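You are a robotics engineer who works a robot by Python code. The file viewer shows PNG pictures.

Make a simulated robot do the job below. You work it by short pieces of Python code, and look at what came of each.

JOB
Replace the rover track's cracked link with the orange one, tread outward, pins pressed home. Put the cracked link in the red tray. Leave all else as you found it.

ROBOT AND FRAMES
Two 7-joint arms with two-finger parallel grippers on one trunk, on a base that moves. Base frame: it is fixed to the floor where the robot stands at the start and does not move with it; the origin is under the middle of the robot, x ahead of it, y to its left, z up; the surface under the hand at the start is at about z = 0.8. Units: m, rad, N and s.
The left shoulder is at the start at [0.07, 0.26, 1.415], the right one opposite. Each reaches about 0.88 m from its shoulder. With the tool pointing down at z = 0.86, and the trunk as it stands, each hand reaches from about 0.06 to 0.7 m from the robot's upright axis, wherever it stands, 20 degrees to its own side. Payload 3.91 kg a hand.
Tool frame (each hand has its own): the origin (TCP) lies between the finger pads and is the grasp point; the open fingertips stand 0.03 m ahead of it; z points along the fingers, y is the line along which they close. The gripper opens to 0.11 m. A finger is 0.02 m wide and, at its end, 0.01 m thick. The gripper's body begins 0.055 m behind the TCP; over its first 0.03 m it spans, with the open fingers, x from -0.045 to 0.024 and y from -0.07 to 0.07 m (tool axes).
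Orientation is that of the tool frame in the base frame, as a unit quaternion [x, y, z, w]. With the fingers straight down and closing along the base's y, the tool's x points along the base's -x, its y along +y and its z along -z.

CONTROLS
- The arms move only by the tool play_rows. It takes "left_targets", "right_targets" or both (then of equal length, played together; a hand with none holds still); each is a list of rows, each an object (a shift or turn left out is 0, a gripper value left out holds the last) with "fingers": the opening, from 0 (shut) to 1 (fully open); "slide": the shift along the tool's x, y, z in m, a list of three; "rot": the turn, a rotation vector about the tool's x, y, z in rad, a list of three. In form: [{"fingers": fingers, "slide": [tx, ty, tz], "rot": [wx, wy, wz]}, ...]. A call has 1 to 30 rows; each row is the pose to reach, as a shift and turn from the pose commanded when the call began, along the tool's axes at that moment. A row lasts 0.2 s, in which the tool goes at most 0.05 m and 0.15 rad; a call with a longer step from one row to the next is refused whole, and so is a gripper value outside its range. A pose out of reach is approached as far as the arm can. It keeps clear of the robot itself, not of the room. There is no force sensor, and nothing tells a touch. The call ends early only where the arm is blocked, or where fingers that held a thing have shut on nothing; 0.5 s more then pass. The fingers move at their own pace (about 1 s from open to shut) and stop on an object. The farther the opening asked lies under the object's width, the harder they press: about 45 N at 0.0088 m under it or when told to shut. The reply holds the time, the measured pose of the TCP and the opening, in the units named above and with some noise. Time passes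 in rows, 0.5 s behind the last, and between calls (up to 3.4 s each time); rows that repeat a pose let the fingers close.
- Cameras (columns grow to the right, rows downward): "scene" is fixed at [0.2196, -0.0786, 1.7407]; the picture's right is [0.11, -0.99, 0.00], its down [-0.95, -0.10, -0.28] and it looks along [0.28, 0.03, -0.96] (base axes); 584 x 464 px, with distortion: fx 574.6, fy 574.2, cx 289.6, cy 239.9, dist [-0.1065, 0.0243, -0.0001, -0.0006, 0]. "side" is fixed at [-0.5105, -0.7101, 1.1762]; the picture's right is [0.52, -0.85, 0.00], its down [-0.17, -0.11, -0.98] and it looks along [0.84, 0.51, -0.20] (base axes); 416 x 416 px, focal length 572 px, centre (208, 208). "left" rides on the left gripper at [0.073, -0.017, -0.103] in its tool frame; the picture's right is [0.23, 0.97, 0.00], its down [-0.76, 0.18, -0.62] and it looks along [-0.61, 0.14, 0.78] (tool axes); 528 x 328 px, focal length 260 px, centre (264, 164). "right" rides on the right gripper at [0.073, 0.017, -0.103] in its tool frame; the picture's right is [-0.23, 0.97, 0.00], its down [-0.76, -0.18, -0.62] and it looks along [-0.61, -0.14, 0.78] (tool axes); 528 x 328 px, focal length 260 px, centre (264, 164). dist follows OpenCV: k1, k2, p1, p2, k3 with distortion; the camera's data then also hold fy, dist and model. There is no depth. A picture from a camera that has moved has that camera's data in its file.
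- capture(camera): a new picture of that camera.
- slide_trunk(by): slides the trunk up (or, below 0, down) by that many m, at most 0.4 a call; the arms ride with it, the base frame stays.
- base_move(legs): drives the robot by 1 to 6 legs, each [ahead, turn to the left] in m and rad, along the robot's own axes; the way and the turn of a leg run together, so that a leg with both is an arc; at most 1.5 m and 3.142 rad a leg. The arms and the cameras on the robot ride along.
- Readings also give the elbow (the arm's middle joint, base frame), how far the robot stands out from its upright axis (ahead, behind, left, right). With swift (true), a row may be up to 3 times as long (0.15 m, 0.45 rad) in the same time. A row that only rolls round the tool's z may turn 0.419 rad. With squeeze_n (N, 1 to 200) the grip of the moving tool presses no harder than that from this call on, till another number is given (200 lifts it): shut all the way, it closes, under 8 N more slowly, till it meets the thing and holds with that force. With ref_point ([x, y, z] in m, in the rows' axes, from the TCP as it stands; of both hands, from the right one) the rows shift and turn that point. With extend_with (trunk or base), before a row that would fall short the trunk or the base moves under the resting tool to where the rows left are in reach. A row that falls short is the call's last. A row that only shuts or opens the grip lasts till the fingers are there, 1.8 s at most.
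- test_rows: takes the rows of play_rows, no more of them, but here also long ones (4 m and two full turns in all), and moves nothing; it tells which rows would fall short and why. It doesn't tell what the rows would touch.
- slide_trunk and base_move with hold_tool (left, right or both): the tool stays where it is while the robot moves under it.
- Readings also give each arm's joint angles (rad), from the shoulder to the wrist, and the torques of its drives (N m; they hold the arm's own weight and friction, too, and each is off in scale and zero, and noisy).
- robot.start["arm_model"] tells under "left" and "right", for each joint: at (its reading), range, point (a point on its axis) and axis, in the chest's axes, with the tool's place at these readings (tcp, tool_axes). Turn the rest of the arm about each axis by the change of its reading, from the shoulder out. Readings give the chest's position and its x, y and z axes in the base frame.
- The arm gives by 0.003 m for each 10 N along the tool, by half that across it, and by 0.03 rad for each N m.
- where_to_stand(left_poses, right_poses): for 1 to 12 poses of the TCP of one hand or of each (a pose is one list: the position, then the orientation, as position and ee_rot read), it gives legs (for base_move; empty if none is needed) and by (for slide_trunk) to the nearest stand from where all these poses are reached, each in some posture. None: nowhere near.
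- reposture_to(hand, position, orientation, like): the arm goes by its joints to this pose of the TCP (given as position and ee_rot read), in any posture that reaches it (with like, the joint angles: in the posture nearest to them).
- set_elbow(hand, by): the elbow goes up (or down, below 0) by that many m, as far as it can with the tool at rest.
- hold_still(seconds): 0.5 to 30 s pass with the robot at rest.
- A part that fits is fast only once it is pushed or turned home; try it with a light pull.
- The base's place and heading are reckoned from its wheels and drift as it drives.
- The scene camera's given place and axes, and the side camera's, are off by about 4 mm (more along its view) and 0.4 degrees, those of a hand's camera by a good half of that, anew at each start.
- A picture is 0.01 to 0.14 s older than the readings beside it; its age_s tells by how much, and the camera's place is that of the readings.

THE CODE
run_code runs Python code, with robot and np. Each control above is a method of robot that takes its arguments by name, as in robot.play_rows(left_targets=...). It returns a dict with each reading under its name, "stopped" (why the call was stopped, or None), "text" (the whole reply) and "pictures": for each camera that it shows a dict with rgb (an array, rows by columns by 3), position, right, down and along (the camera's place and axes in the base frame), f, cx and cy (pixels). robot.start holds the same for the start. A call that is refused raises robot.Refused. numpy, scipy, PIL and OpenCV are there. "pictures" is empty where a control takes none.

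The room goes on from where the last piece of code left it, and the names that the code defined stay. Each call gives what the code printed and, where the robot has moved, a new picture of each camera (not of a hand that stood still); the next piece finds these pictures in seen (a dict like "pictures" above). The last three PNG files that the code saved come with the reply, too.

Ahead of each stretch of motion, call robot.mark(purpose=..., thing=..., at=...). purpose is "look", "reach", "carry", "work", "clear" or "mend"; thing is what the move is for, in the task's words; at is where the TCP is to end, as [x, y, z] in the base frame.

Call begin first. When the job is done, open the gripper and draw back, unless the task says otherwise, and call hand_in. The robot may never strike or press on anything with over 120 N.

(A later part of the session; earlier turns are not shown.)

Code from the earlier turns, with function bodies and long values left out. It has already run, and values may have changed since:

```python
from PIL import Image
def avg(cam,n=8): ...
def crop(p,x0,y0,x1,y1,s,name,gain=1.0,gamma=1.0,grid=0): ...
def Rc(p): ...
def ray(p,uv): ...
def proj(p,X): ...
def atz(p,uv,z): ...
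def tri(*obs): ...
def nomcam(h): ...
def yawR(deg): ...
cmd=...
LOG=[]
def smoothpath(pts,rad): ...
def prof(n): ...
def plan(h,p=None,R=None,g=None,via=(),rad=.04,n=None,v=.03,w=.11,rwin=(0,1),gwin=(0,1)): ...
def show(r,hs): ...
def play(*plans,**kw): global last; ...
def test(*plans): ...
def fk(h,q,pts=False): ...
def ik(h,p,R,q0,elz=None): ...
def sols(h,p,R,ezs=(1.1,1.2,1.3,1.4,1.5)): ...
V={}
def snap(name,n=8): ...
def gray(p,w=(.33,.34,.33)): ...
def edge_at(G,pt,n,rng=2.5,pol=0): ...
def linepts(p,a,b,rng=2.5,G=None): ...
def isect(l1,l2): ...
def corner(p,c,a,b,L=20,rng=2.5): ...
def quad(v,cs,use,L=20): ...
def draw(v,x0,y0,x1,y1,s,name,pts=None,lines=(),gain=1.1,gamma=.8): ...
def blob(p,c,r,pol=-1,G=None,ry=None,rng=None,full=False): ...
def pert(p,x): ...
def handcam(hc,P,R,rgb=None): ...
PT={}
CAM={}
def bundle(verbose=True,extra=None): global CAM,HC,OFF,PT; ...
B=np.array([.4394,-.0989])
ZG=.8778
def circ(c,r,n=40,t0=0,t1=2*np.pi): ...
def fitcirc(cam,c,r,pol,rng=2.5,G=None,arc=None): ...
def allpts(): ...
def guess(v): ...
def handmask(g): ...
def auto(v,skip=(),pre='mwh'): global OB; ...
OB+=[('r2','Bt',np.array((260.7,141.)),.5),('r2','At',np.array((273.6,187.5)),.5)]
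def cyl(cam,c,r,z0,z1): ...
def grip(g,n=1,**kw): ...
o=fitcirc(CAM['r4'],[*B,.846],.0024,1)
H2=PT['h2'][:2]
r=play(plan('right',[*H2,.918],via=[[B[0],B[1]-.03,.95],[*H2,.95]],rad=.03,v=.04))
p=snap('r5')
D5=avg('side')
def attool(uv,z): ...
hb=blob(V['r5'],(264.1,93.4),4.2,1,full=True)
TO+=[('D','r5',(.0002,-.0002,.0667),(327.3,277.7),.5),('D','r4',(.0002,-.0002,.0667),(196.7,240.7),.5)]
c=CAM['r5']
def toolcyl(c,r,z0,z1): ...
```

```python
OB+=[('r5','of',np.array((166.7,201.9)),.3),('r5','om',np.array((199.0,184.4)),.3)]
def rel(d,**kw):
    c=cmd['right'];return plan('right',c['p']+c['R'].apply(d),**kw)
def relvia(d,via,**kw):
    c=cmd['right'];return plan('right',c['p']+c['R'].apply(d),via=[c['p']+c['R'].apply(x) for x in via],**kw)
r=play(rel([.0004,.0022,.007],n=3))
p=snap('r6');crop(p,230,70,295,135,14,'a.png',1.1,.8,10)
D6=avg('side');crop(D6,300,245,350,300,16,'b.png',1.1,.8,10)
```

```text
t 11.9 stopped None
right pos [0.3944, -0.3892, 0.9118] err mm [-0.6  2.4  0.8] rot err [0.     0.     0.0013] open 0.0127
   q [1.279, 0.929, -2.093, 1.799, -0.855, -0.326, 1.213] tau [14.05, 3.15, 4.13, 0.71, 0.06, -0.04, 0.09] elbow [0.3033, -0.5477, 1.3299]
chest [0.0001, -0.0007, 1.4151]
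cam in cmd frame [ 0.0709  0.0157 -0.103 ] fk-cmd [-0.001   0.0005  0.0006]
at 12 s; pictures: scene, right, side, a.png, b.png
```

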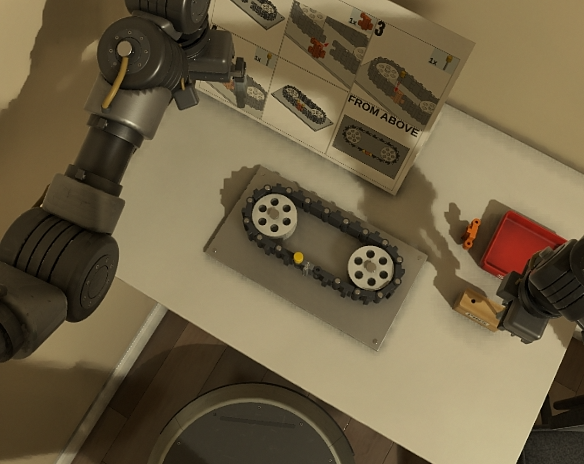

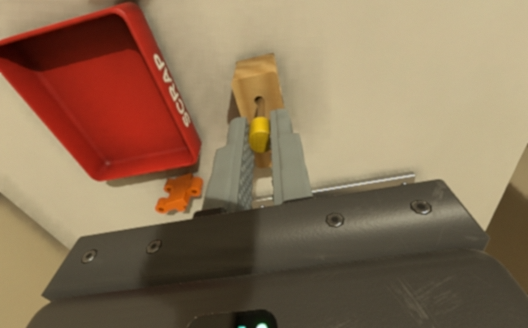

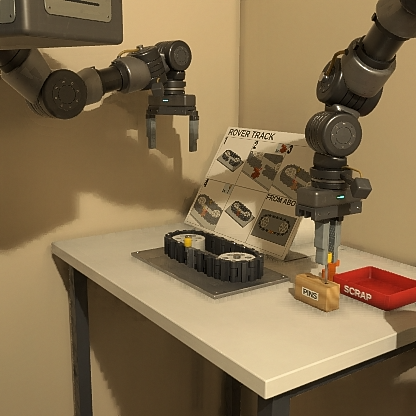

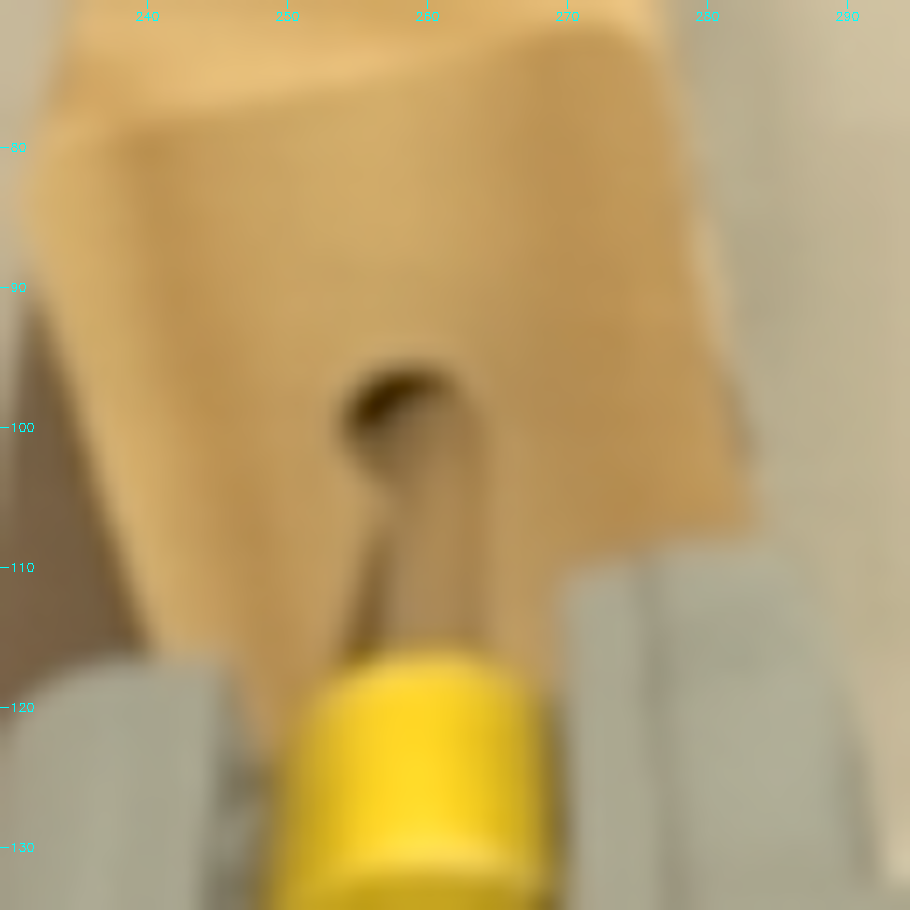

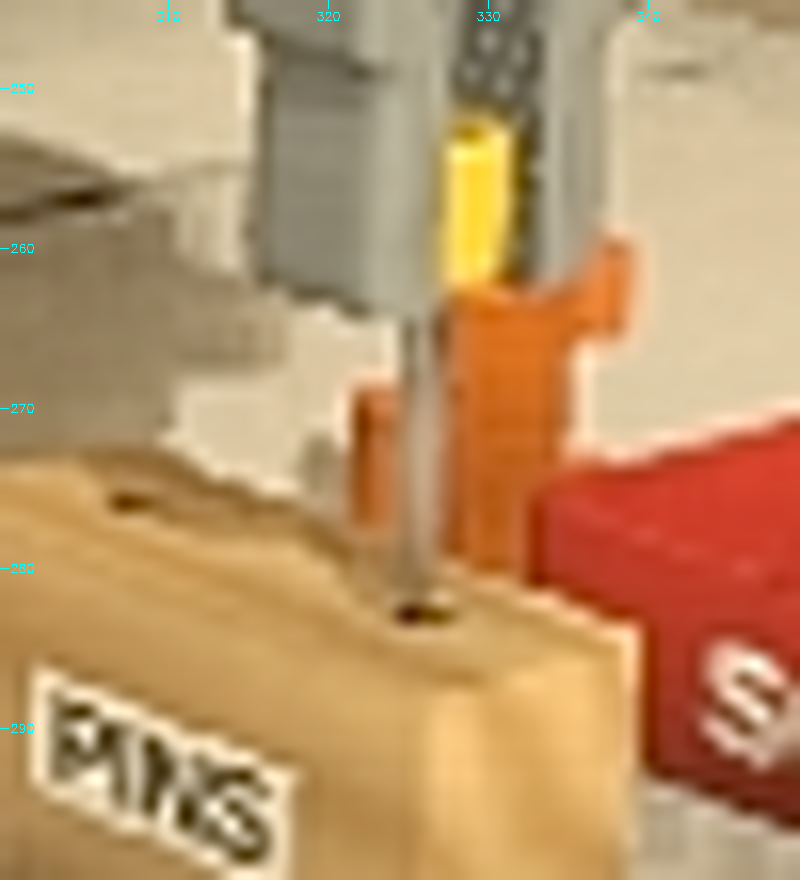

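```python
p=avg('right');print(p['position'],V['r6']['position'],p['age_s'])
print(np.abs(p['rgb'].astype(float)-V['r6']['rgb']).mean(),np.abs(seen['right']['rgb'].astype(float)-V['r6']['rgb']).mean(),np.abs(last['pictures']['right']['rgb'].astype(float)-V['r6']['rgb']).mean())
print(last['text'])
Image.fromarray(np.hstack([crop(q,240,80,285,130,10,'a.png',1.1,.8,10) for q in(last['pictures']['right'],V['r6'],p)])).save('a.png')
for r_,c in LOG:
    c=c['right'];X,R=fk('right',r_['right_joint angles'])
    print(c['R'].inv().apply(np.array(r_['right_position'])-c['p'])*1e3,c['R'].inv().apply(X-c['p'])*1e3,c['R'].inv().apply(r_['pictures']['right']['position']-c['p'])*1e3)
```

```text
[ 0.352  -0.4501  1.014 ] [ 0.352  -0.4501  1.014 ] 0.024
Traceback (most recent call last):
  File "code21", line 3, in <module>
    print(np.abs(p['rgb'].astype(float)-V['r6']['rgb']).mean(),np.abs(seen['right']['rgb'].astype(float)-V['r6']['rgb']).mean(),np.abs(last['pictures']['right']['rgb'].astype(float)-V['r6']['rgb']).mean())
                                                                                                                                       ~~~~~~~~~~~~~~~~^^^^^^^^^
KeyError: 'right'
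at 12 s; pictures: none, as the robot has not moved
```

```python
print(np.abs(p['rgb'].astype(float)-V['r6']['rgb']).mean())
print(last['text'])
Image.fromarray(np.hstack([crop(q,240,80,285,130,10,'a.png',1.1,.8,10) for q in(V['r6'],p)])).save('a.png')
for r_,c in LOG:
    c=c['right'];X,R=fk('right',r_['right_joint angles'])
    print(c['R'].inv().apply(np.array(r_['right_position'])-c['p'])*1e3,c['R'].inv().apply(X-c['p'])*1e3)
```

```text
4.0459857723577235
t: 11.9
left_position: [0.626, 0.0933, 1.0547]
left_ee_rot: [0.0, 1.0, 0.0, 0.001]
left_opening: 0.1102
left_joint angles: [0.731, -0.195, -0.227, 1.194, 0.024, -1.946, 0.276]
left_joint torques: [18.92, -3.09, -0.67, 6.76, -0.24, 0.07, 0.02]
left_elbow: [0.3413, 0.1847, 1.1609]
right_position: [0.3944, -0.3892, 0.9118]
right_ee_rot: [-0.546, 0.838, 0.0, 0.0]
right_opening: 0.0127
right_joint angles: [1.279, 0.929, -2.093, 1.799, -0.855, -0.326, 1.213]
right_joint torques: [14.05, 3.15, 4.13, 0.71, 0.06, -0.04, 0.09]
right_elbow: [0.3033, -0.5477, 1.3299]
right joints allow a turn about the tool's z of: [1.745, -4.363]
trunk travel left (down, up): [-0.925, 0.015]
robot x, y, heading: [-0.0005, -0.0008, 0.001]
stands out: [0.674, 0.284, 0.327, 0.628]
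chest position: [0.0001, -0.0007, 1.4151]
chest axes: [[1.0, 0.0, -0.0002], [0.0, 1.0, 0.0003], [0.0002, -0.0003, 1.0]]
[-0.5174 -0.427  -0.6   ] [-0.4889 -0.1627 -0.8946]
[-0.7719  0.2327  1.3   ] [-1.0908 -0.1561  1.2125]
[-0.6909  0.4155  1.5   ] [-0.7635  0.0771  1.9501]
[ 0.2847 -0.3449  0.7   ] [-0.5272  0.255   0.4585]
[-1.7038 -0.9919 -2.6   ] [-0.6909 -0.617  -1.8291]
[-1.9669  1.56   -0.8   ] [-0.6224  1.4897 -0.5159]
at 12 s; pictures: a.png
```

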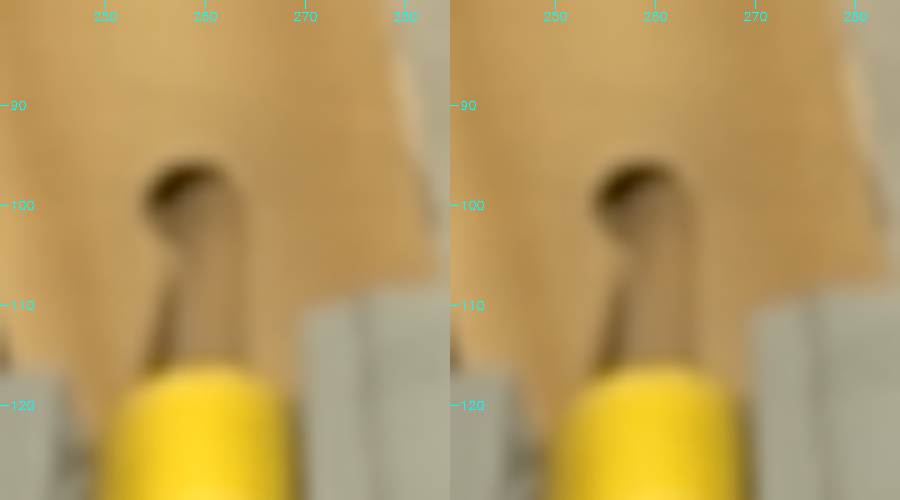

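```python
def terr(r_=None):
    r_=r_ or last;c=cmd['right'];X,R=fk('right',r_['right_joint angles'])
    print('tool err mm: read',(c['R'].inv().apply(np.array(r_['right_position'])-c['p'])*1e3).round(1),'fk',(c['R'].inv().apply(X-c['p'])*1e3).round(1))
def still(s):
    global last
    last=robot.hold_still(seconds=s);show(last,['right']);terr()
still(.8)
p=snap('r7');crop(p,230,70,295,135,14,'a.png',1.1,.8,10)
```

```text
t 12.7 stopped None
right pos [0.3944, -0.3893, 0.912] err mm [-0.6  2.3  1. ] rot err [ 0.0011 -0.0017 -0.0004] open 0.0127
   q [1.281, 0.929, -2.093, 1.801, -0.855, -0.328, 1.213] tau [14.03, 3.41, 4.15, 0.88, 0.1, -0.12, -0.18] elbow [0.3013, -0.5454, 1.3299]
chest [0.0001, -0.0006, 1.4151]
tool err mm: read [-1.9  1.5 -1. ] fk [-1.3  0.9 -1.3]
cam in cmd frame [ 0.0711  0.0158 -0.1032] fk-cmd [-0.0002  0.001   0.0014]
at 13 s; pictures: scene, side, a.png
```

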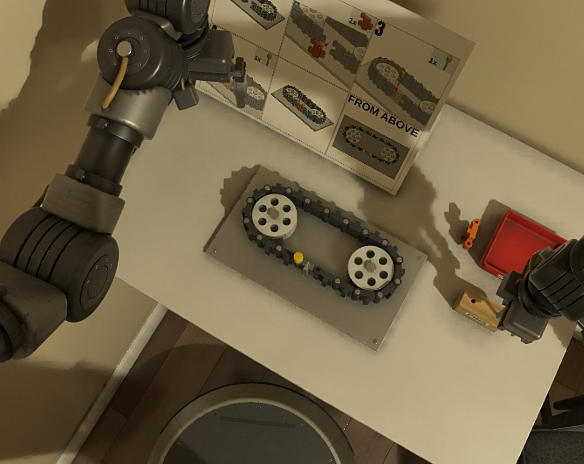

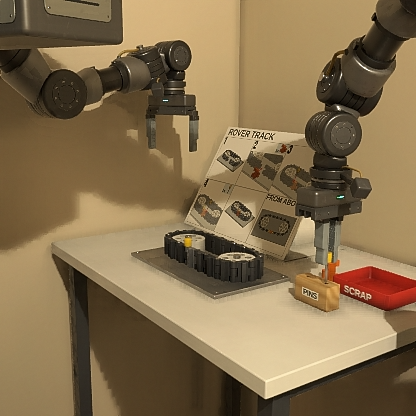

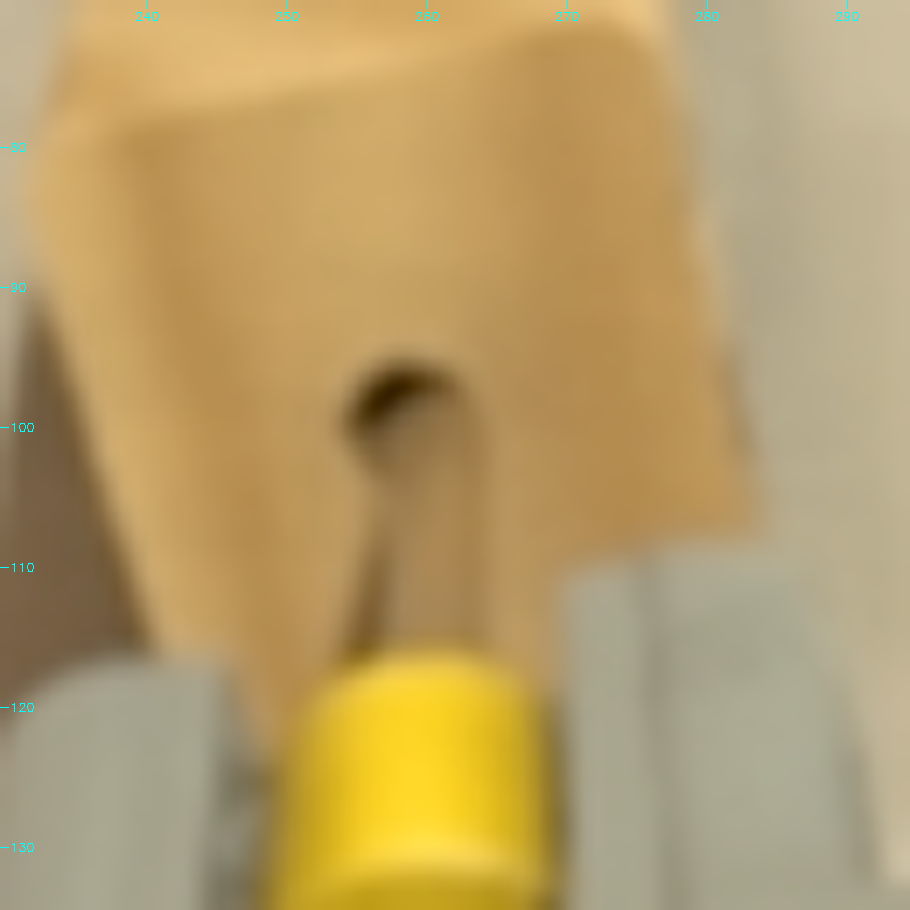

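```python
r=play(rel([0,-.0013,.0003],n=2));terr()
p=snap('r8');crop(p,230,70,295,135,14,'a.png',1.1,.8,10)
```

```text
t 13.4 stopped None
right pos [0.3968, -0.3907, 0.9119] err mm [0.6 1.5 1.2] rot err [ 0.0011 -0.0017 -0.0004] open 0.0127
   q [1.279, 0.927, -2.091, 1.794, -0.853, -0.325, 1.21] tau [14.56, 2.88, 4.31, 0.93, 0.1, 0.07, -0.19] elbow [0.3011, -0.5481, 1.3341]
chest [0.0001, -0.0006, 1.4151]
tool err mm: read [-1.6  0.1 -1.2] fk [-1.8  0.7 -0.8]
cam in cmd frame [ 0.0725  0.0169 -0.1019] fk-cmd [0.0002 0.0013 0.0009]
at 13 s; pictures: scene, side, a.png
```

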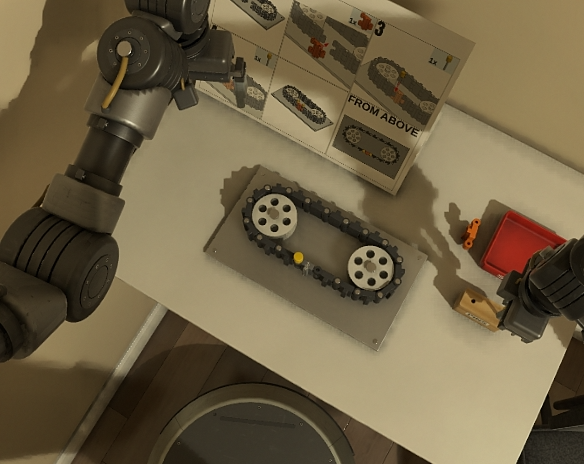

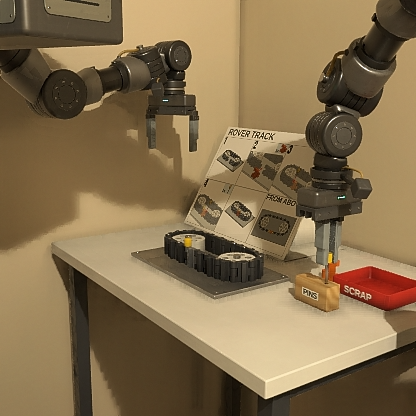

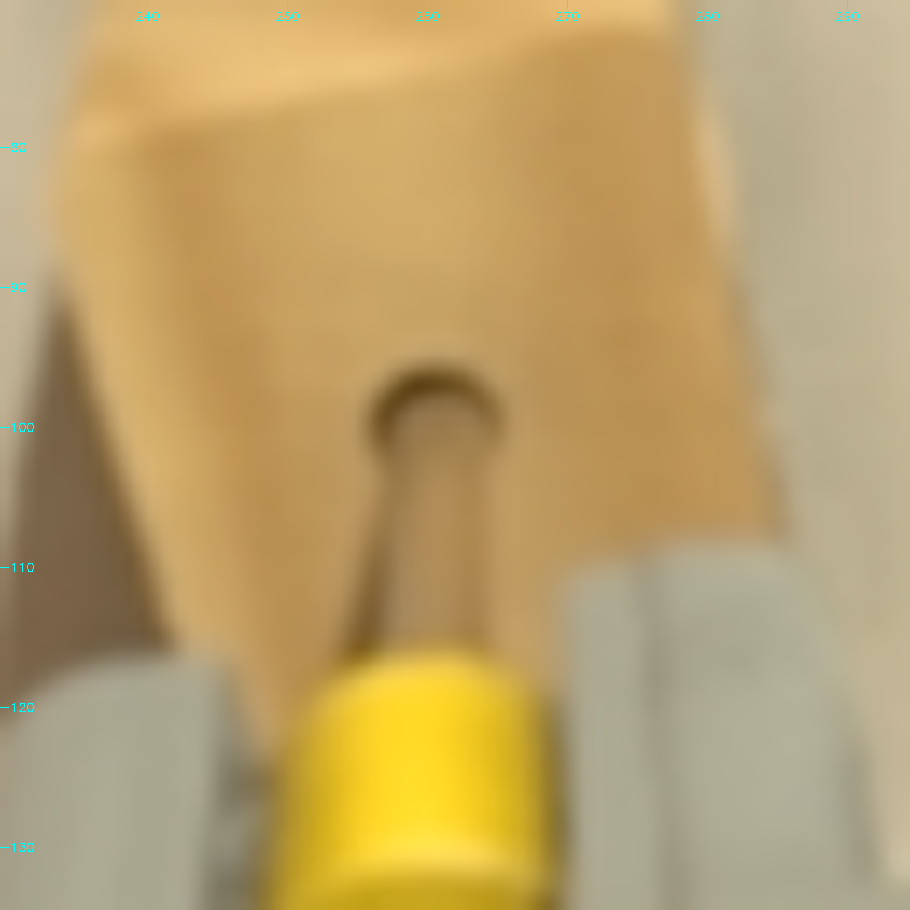

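```python
r=play(rel([0,0,.0355],n=8));terr()
p=snap('r9');crop(p,200,60,330,190,7,'a.png',1.1,.8,10)
D9=avg('side');crop(D9,295,245,355,315,14,'b.png',1.1,.8,10)
```

```text
t 15.4 stopped None
right pos [0.3962, -0.3922, 0.8757] err mm [-0.  -0.   0.5] rot err [ 0.0039 -0.0023 -0.0004] open 0.0127
   q [1.208, 0.88, -2.115, 1.691, -0.761, -0.316, 1.159] tau [14.66, 3.61, 4.05, 0.61, 0.07, -0.09, -0.14] elbow [0.308, -0.5353, 1.3071]
chest [0.0004, -0.0006, 1.4167]
tool err mm: read [ 0.  -0.  -0.5] fk [-1.1  0.5  0.3]
cam in cmd frame [ 0.0721  0.018  -0.1024] fk-cmd [0.0003 0.0006 0.0014]
at 15 s; pictures: scene, right, side, a.png, b.png
```

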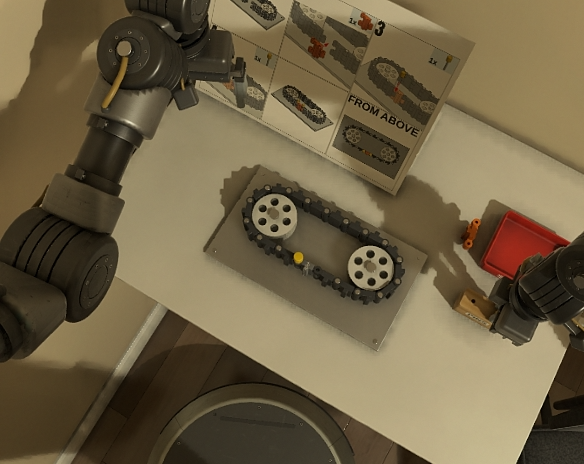

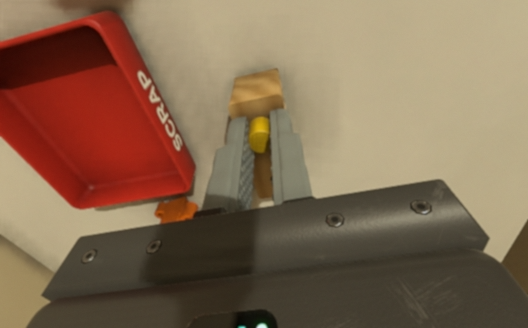

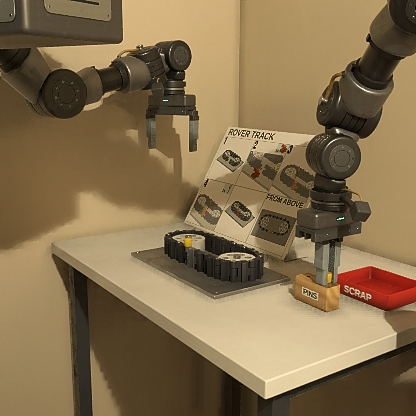

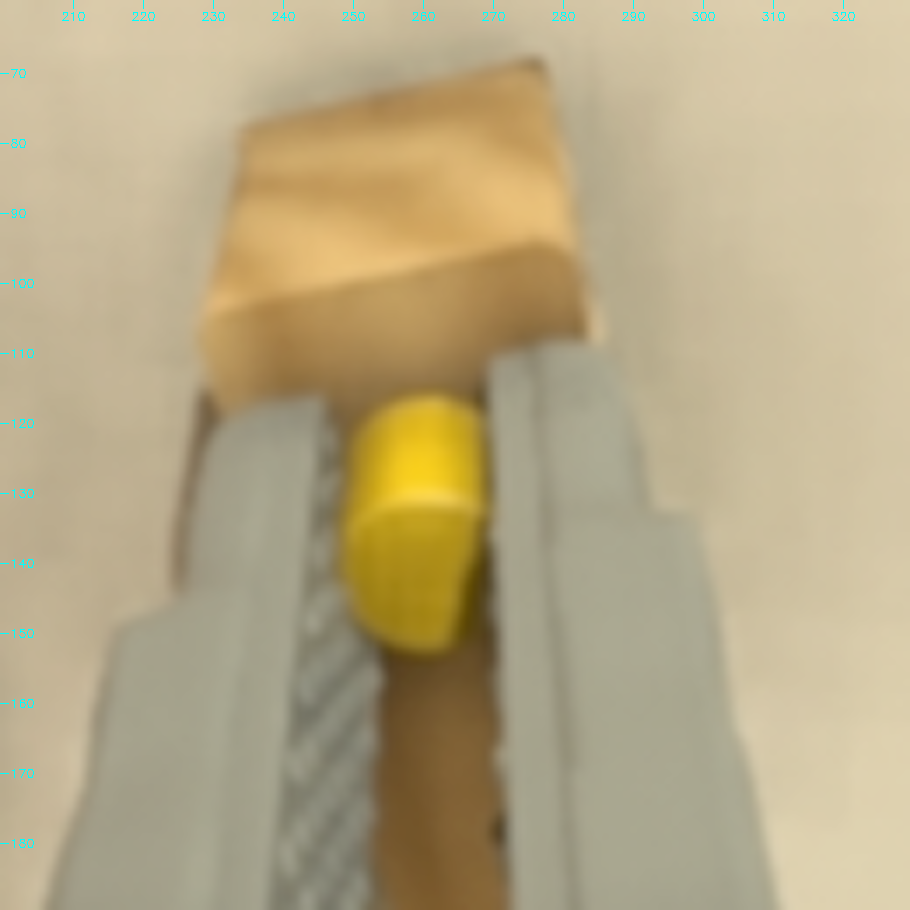

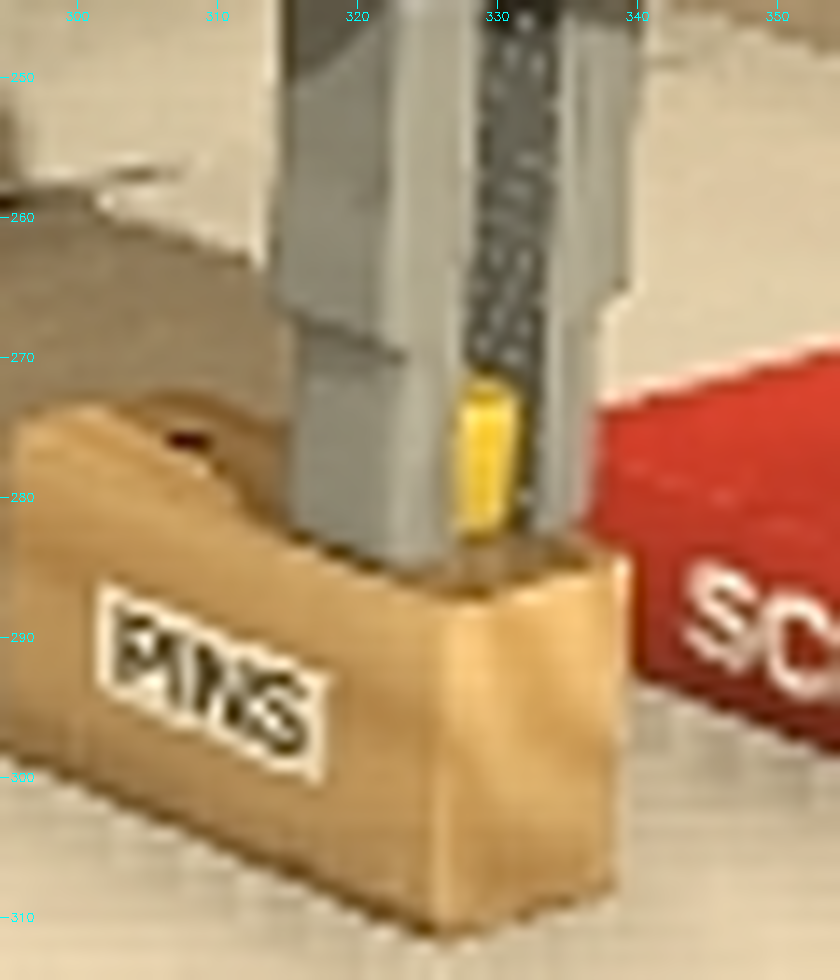

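```python
CH2=cmd['right']['p'].copy();print(CH2)
robot.mark(purpose='clear',thing='right pin in the PINS block',at=CH2.tolist())
grip(.03)
A=np.array([.4544,-.0659])
robot.mark(purpose='reach',thing='left pin of the cracked link',at=[*A,ZG])
r=play(plan('right',[*A,ZG],via=[[*CH2[:2],.94],[*A,.94]],rad=.035,v=.035));terr()
p=snap('r10');auto('r10');bundle(False)
c=CAM['r10'];draw('r10',190,30,340,190,6,'a.png',[],[cyl(c,PT['At'],.0075,.846,.8635)])
print('A in tool',c['R'].T@(PT['At']-c['P']))
```

```text
[ 0.3962 -0.3922  0.8752]
t 16.2 stopped None
right pos [0.3963, -0.3924, 0.8754] err mm [ 0.1 -0.2  0.2] rot err [ 0.0039 -0.0023 -0.0004] open 0.0295
   q [1.208, 0.88, -2.115, 1.689, -0.761, -0.316, 1.157] tau [14.38, 3.73, 4.14, 0.45, -0.02, 0.01, -0.06] elbow [0.308, -0.5353, 1.3071]
chest [0.0004, -0.0007, 1.4167]
t 19.9 stopped None
right pos [0.4547, -0.0639, 0.8771] err mm [ 0.3  2.  -0.7] rot err [ 0.      0.     -0.0004] open 0.0295
   q [1.203, 0.079, -2.021, 1.356, -1.026, -0.262, 1.705] tau [19.18, -1.13, 4.96, 0.46, -0.01, 0.08, -0.06] elbow [0.4197, -0.2619, 1.2642]
chest [0.0004, -0.0002, 1.4143]
tool err mm: read [-2.   0.5  0.7] fk [-1.4  0.6  0.2]
cam in cmd frame [ 0.0708  0.0172 -0.0999] fk-cmd [ 0.0004  0.0013 -0.0009]
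r10 [('m1', [-0.9, -0.6, -0.0]), ('m10', [-3.1, -1.5, -0.6]), ('m8', [-2.2, -0.9, -0.5]), ('m9', [-2.4, -1.1, -0.5]), ('m7', [-1.8, -1.0, -0.4])]
cost 63.38034675198887 194
S [ 0.0011  0.0005 -0.0011  0.0017 -0.0046 -0.0033] 
D [ 0.0003  0.0025  0.0036 -0.0066  0.0057  0.0031] 
H [ 0.0041  0.0024 -0.0033 -0.0026  0.0007 -0.0002] [0.0004 0.0003 0.0006 0.0016 0.002  0.0016] 
off [ 0.0002  0.0006 -0.      0.0003 -0.0016  0.0009] [-0.     -0.0009]
r0 [-0.0005  0.0009  0.0003  0.0015 -0.0014 -0.0009]
r1 [0.0004 0.0003 0.0005 0.0011 0.0005 0.0009]
r2 [ 0.0002  0.0005 -0.001  -0.0003 -0.0024  0.0003]
r3 [-0.      0.0004 -0.0013 -0.0008 -0.0044  0.0026]
r4 [ 0.0003  0.0005 -0.0001  0.002  -0.0032  0.0026]
r5 [ 0.0014  0.0005  0.0019 -0.0006 -0.0034  0.0028]
r10 [ 0.0002  0.0016 -0.0002  0.0001 -0.0006  0.0002]
fing [[0.2, -0.2], [0.4, 0.2], [-0.3, -0.4], [-0.1, -0.7], [0.6, -0.2], [-1.0, 0.4], [0.8, 0.6], [0.8, -0.0], [-1.0, 0.8]]
A in tool [ 0.0016 -0.0004  0.0142]
at 20 s; pictures: scene, right, side, a.png
```

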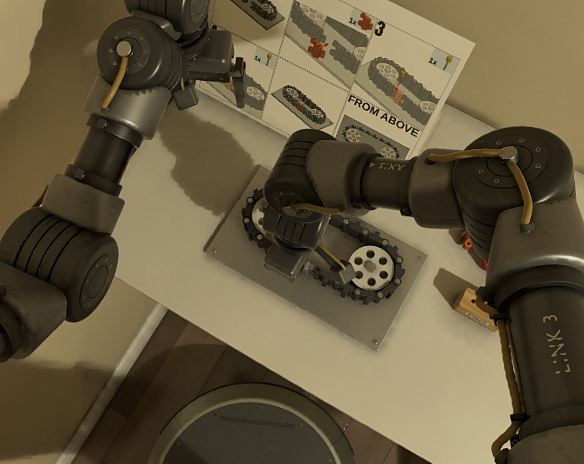

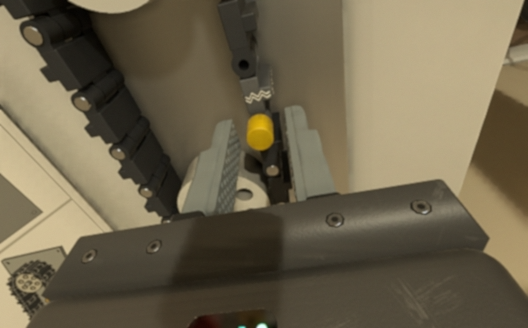

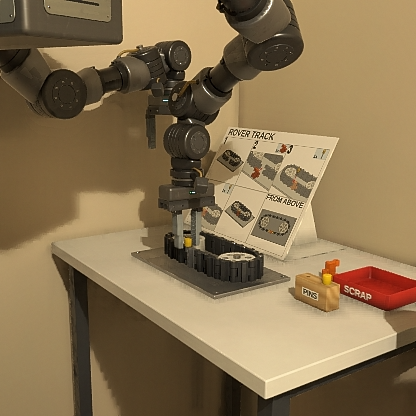

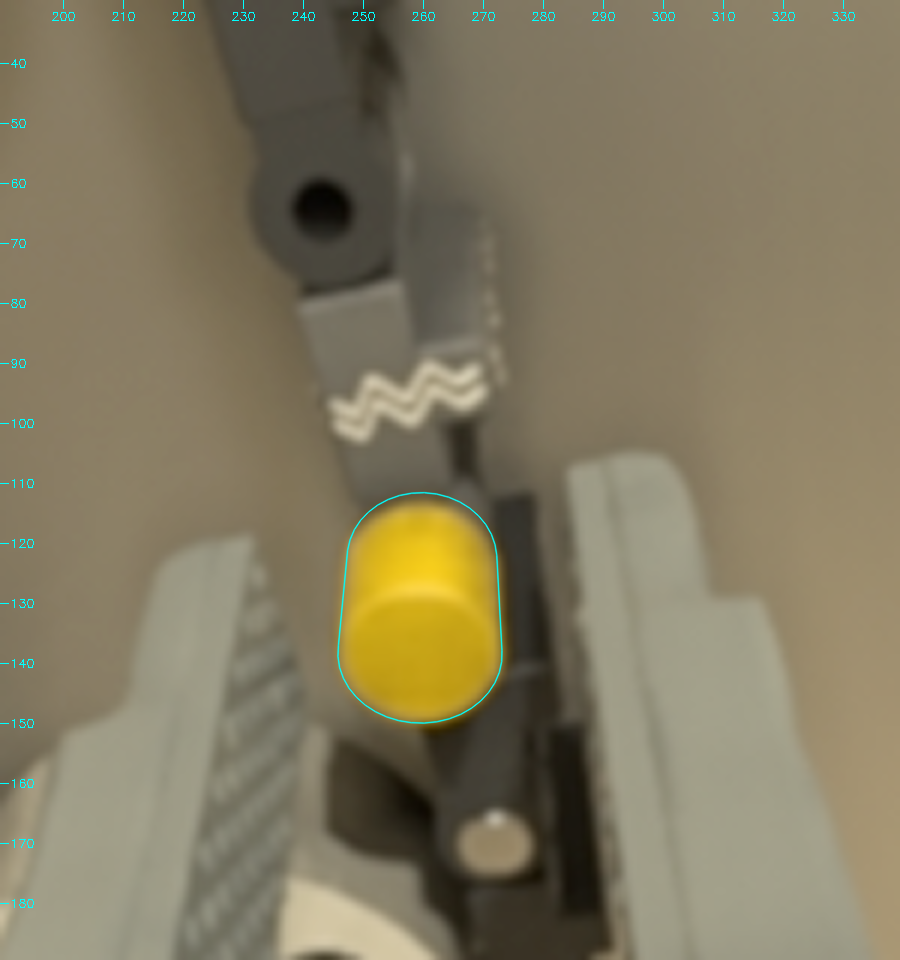

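```python
robot.mark(purpose='work',thing='left pin of the cracked link',at=[*A,ZG+.055])
r=grip(0.)
p=snap('r11');crop(p,190,50,340,210,6,'a.png',1.1,.8,10)
if .010<r['right_opening']<.018:
    r=play(plan('right',[*A,ZG+.055],n=10));terr()
    p=snap('r12');crop(p,200,10,330,160,7,'b.png',1.1,.8,10)
    D12=avg('side');crop(D12,165,195,235,275,12,'c.png',1.2,.8,10)
```

```text
t 20.7 stopped None
right pos [0.4552, -0.0637, 0.8769] err mm [ 0.8  2.2 -0.9] rot err [ 0.0028 -0.0006  0.0013] open 0.0126
   q [1.203, 0.077, -2.021, 1.353, -1.026, -0.262, 1.703] tau [18.74, -1.65, 5.45, 1.0, 0.0, 0.01, -0.04] elbow [0.4197, -0.2619, 1.2642]
chest [0.0004, -0.0001, 1.4143]
cam in cmd frame [ 0.0706  0.0169 -0.0996] fk-cmd [ 0.0011  0.002  -0.0009]
t 23.0 stopped None
right pos [0.456, -0.0659, 0.9333] err mm [1.6 0.  0.5] rot err [ 0.0022 -0.0034 -0.0004] open 0.0126
   q [1.292, 0.12, -1.953, 1.513, -1.136, -0.255, 1.806] tau [19.36, -0.45, 5.83, 0.6, 0.0, 0.06, -0.06] elbow [0.4313, -0.2785, 1.3006]
chest [0.0004, -0.0003, 1.4143]
tool err mm: read [-0.6 -1.5 -0.5] fk [-0.7 -1.2 -0.2]
cam in cmd frame [ 0.0729  0.0153 -0.1019] fk-cmd [ 0.0018 -0.0002 -0.0005]
at 23 s; pictures: scene, right, side, a.png, b.png, c.png
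```

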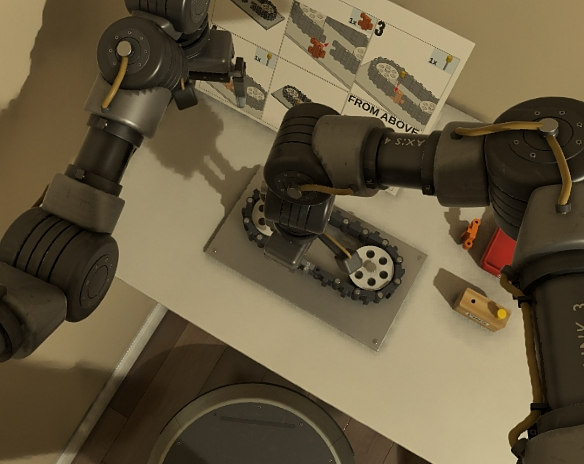

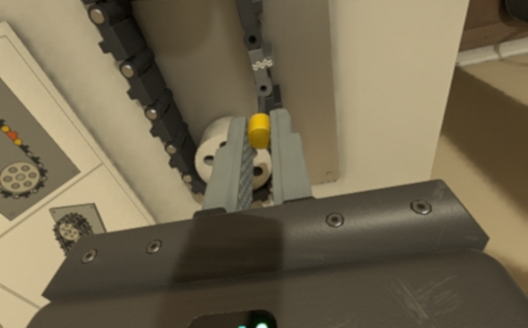

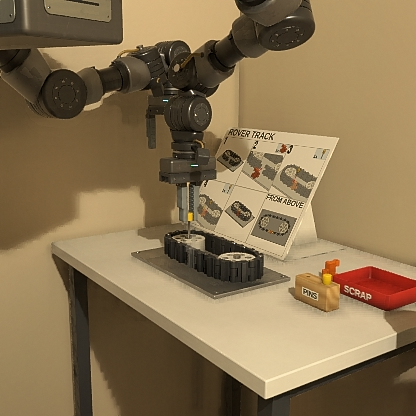

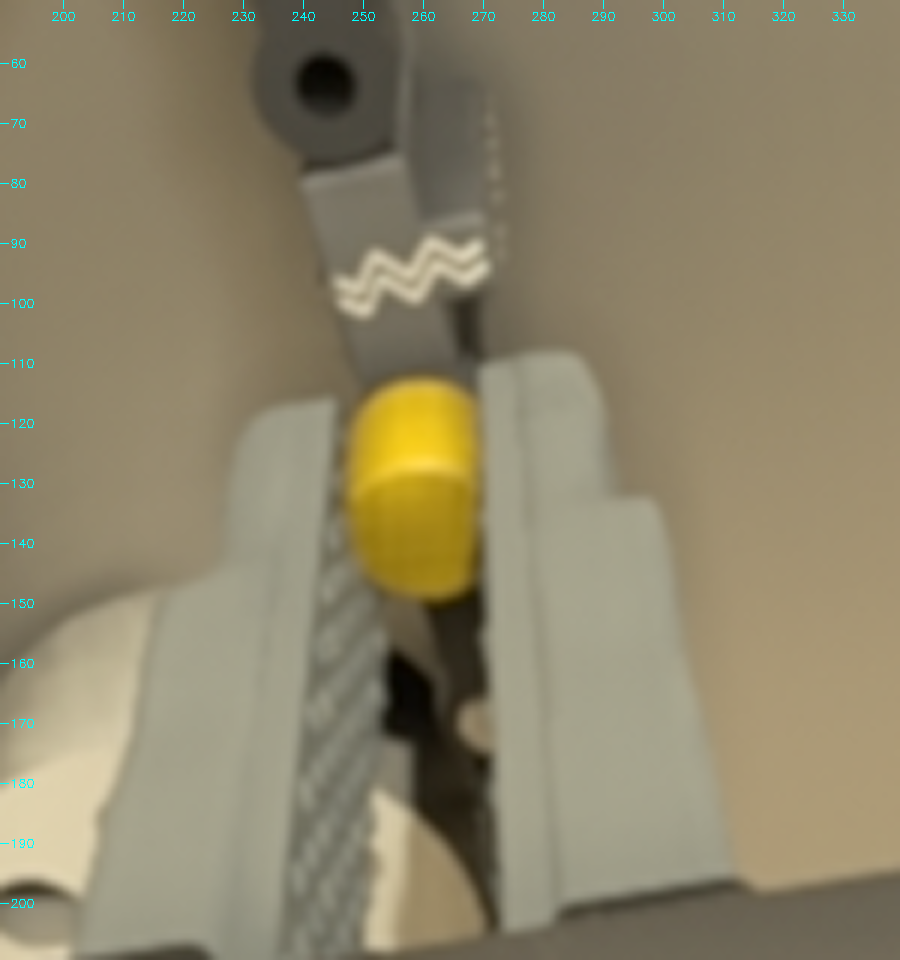

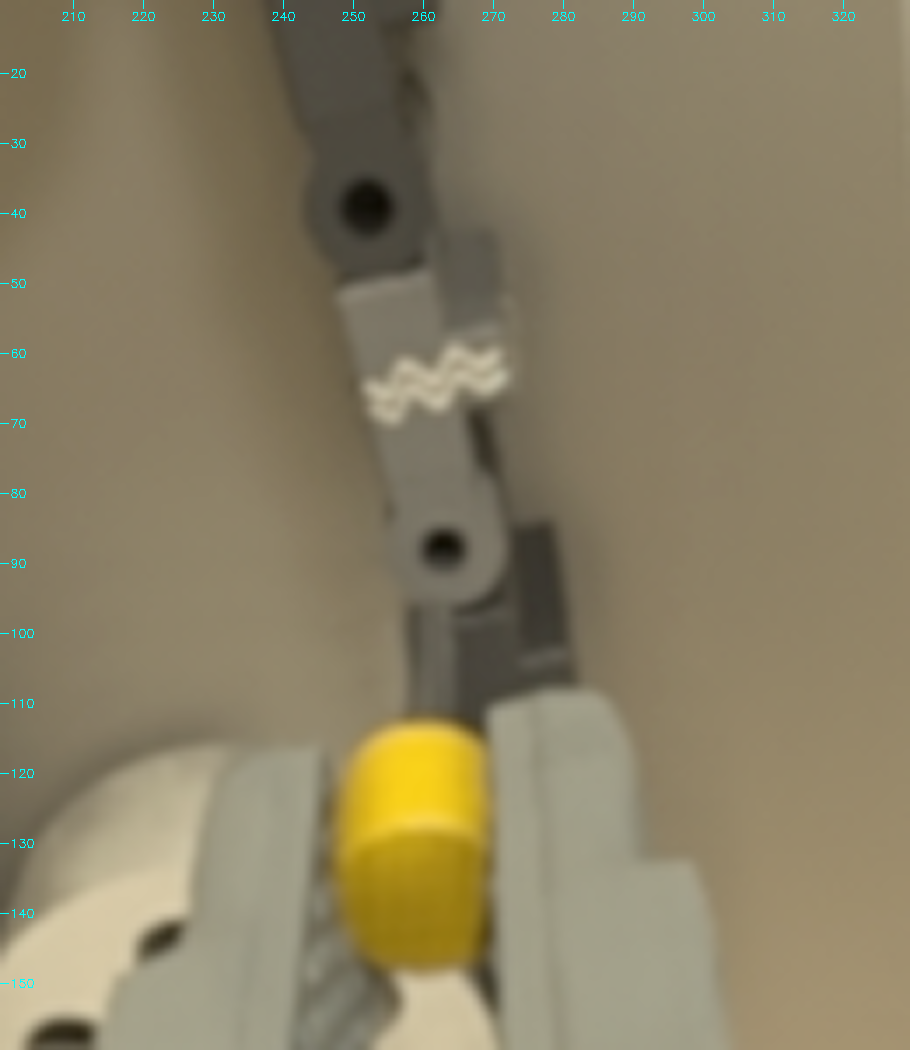

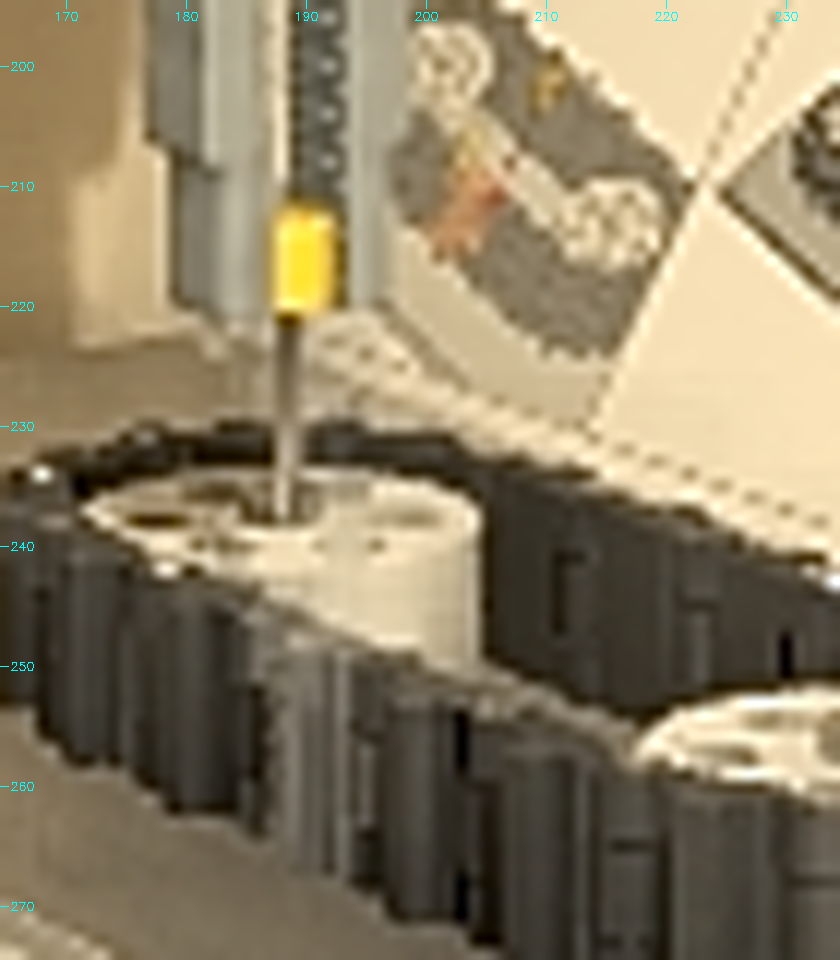

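```python
auto('r11');auto('r12')
for v in('r4','r10','r11','r12'):
    cam=CAM.get(v) or guess(v)
    o=fitcirc(cam,[*B,.846],.0024,1,3);OB.append((v,'kB',o[0],.2));print(v,o[1])
bundle(False);print(PT['kB'])
o=fitcirc(CAM['r12'],[*A,.846],.0024,1);print(o,atz(CAM['r12'],o[0],PT['kB'][2]))
def tail(pl,steps):
    c=cmd[pl['h']]
    for d in steps:
        pl['p']=pl['p']+np.array(d);row=dict(pl['rows'][-1]);row['slide']=c['R'].inv().apply(pl['p']-c['p']).tolist();pl['rows'].append(row)
    return pl
T=np.array([.4153,-.3502])
robot.mark(purpose='carry',thing='left pin, to the PINS block',at=[*T,.876])
r=play(tail(plan('right',[*T,.919],via=[[A[0]-.004,A[1]-.03,.95],[*T,.95]],rad=.03,v=.04),[[0,0,-.003],[0,0,-.002]]));terr()
p=snap('r13');crop(p,230,70,295,135,14,'a.png',1.1,.8,10)
D13=avg('side');crop(D13,285,240,335,295,16,'b.png',1.1,.8,10)
```

```text
r11 [('m10', [-3.0, -2.4, -0.7]), ('m8', [-1.7, -1.3, -0.5]), ('m9', [-2.3, -1.7, -0.6]), ('m7', [-1.1, -0.8, -0.4])]
r12 [('m10', [3.1, -0.3, -0.6]), ('m8', [2.4, -0.4, -0.3]), ('m9', [2.6, -0.4, -0.4]), ('m7', [2.3, -0.3, -0.3]), ('m6', [2.2, -0.6, -0.3])]
r4 [-0.2104  1.21   -0.0469]
r10 [-0.4792  1.9531  0.2928]
r11 [-1.3576 -0.2702  0.3496]
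r12 [2.3215 1.1019 0.1231]
cost 72.60238956142274 229
S [ 0.0011  0.0007 -0.001   0.0015 -0.0045 -0.0031] 
D [ 0.0003  0.0025  0.0038 -0.0069  0.0058  0.0031] 
H [ 0.0041  0.0025 -0.0033 -0.0022  0.0011 -0.0002] [0.0004 0.0003 0.0006 0.0015 0.002  0.0015] 
off [ 0.0004  0.0007 -0.0001  0.0007 -0.0017  0.0008] [-0.     -0.0009]
r0 [-0.0004  0.001   0.0003  0.0017 -0.0016 -0.0008]
r1 [0.0004 0.0004 0.0004 0.0013 0.0007 0.0009]
r2 [ 0.0003  0.0006 -0.001  -0.0002 -0.0023  0.0002]
r3 [-0.      0.0005 -0.0013 -0.0006 -0.0043  0.0026]
r4 [ 0.0003  0.0006 -0.0002  0.0021 -0.0031  0.0026]
r5 [ 0.0014  0.0006  0.0019 -0.0006 -0.0034  0.0028]
r10 [ 0.0001  0.0017 -0.0003  0.0002 -0.0006  0.0001]
r11 [ 0.0006  0.0019 -0.0004  0.0024 -0.0009  0.0011]
r12 [ 0.0016 -0.0002  0.0003  0.0012 -0.0035 -0.0001]
fing [[0.2, -0.2], [0.4, 0.1], [-0.3, -0.4], [-0.1, -0.7], [0.6, -0.2], [-1.0, 0.4], [0.8, 0.6], [0.8, -0.0], [-1.0, 0.8]]
[ 0.4401 -0.0982  0.8462]
(array([262.9295,  88.1326]), array([-0.7102,  0.6202, -0.1151]), np.float64(0.02338236432980124), 40) [ 0.4551 -0.0659  0.8462]
t 25.9 stopped None
right pos [0.4154, -0.3486, 0.9152] err mm [0.1 1.6 1.2] rot err [ 0.0039 -0.0023  0.0013] open 0.0126
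   q [1.299, 0.819, -2.082, 1.782, -0.897, -0.319, 1.316] tau [16.14, 2.71, 5.08, 0.74, -0.02, 0.07, -0.1] elbow [0.3321, -0.5171, 1.3253]
chest [0.0005, -0.0004, 1.4147]
tool err mm: read [-1.5  0.6 -1.2] fk [-0.8 -0.1 -1.7]
cam in cmd frame [ 0.0729  0.0169 -0.1036] fk-cmd [0.0009 0.0003 0.0014]
at 26 s; pictures: scene, right, side, a.png, b.png
```

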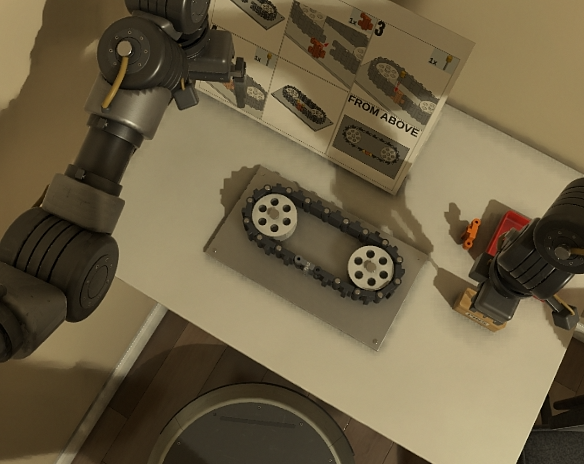

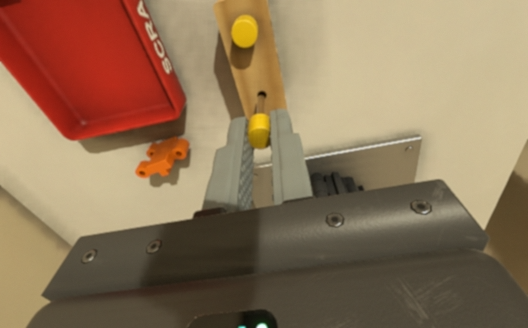

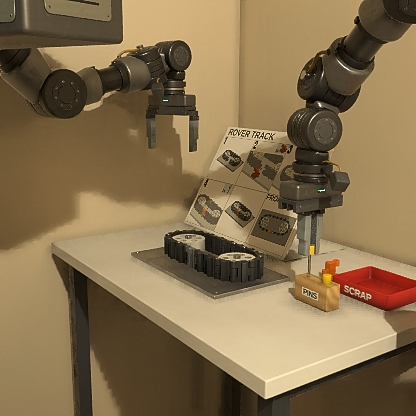

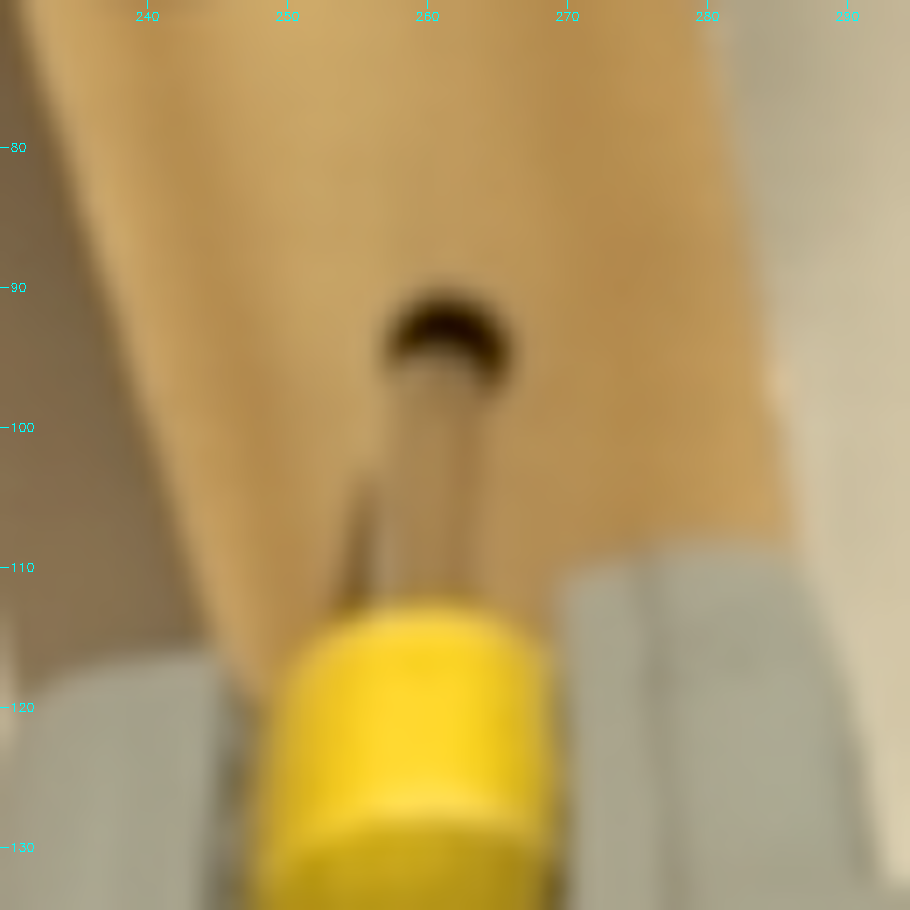

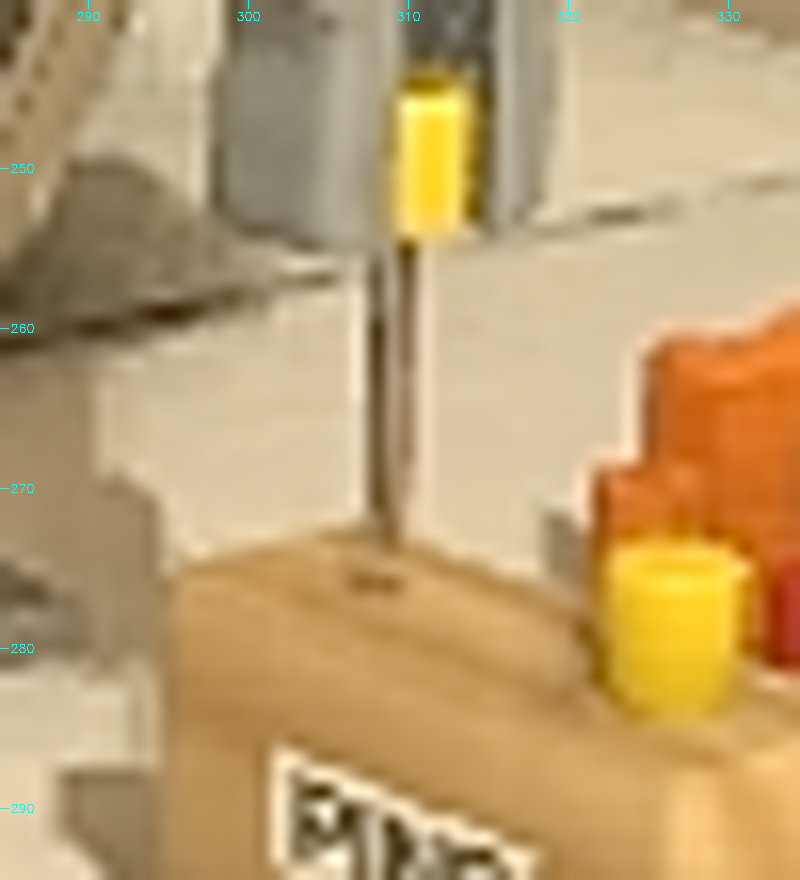

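```python
def steps(ds,g=None):
    c=cmd['right'];rows=[dict(slide=[float(x) for x in d]) for d in ds]
    return dict(h='right',rows=rows,p=c['p']+c['R'].apply(ds[-1]),R=c['R'],g=c['g'])
S13=avg('scene')
r=play(steps([[.0004,.0006,z] for z in(.001,.004,.008,.014,.021,.028,.034,.0375,.0385)]));terr()
p=snap('r14');crop(p,200,20,330,190,6,'a.png',1.1,.8,10)
D14=avg('side');crop(D14,285,245,345,315,14,'b.png',1.1,.8,10)
crop(V['r13'],125,125,200,190,12,'c.png',1.1,.8,10)
```

```text
t 28.2 stopped None
right pos [0.4153, -0.3508, 0.8757] err mm [ 0.7 -0.5  0.2] rot err [ 0.0049 -0.0039  0.0013] open 0.0126
   q [1.206, 0.784, -2.08, 1.672, -0.813, -0.323, 1.243] tau [14.13, 4.57, 2.67, 0.39, -0.68, -0.15, -0.08] elbow [0.3338, -0.5078, 1.3002]
chest [0.0004, 0.0003, 1.4147]
tool err mm: read [ 0.1 -0.8 -0.2] fk [-0.   0.4  0.3]
cam in cmd frame [ 0.0732  0.0167 -0.1006] fk-cmd [ 0.      0.0005 -0.0006]
at 28 s; pictures: scene, right, side, a.png, b.png, c.png
```

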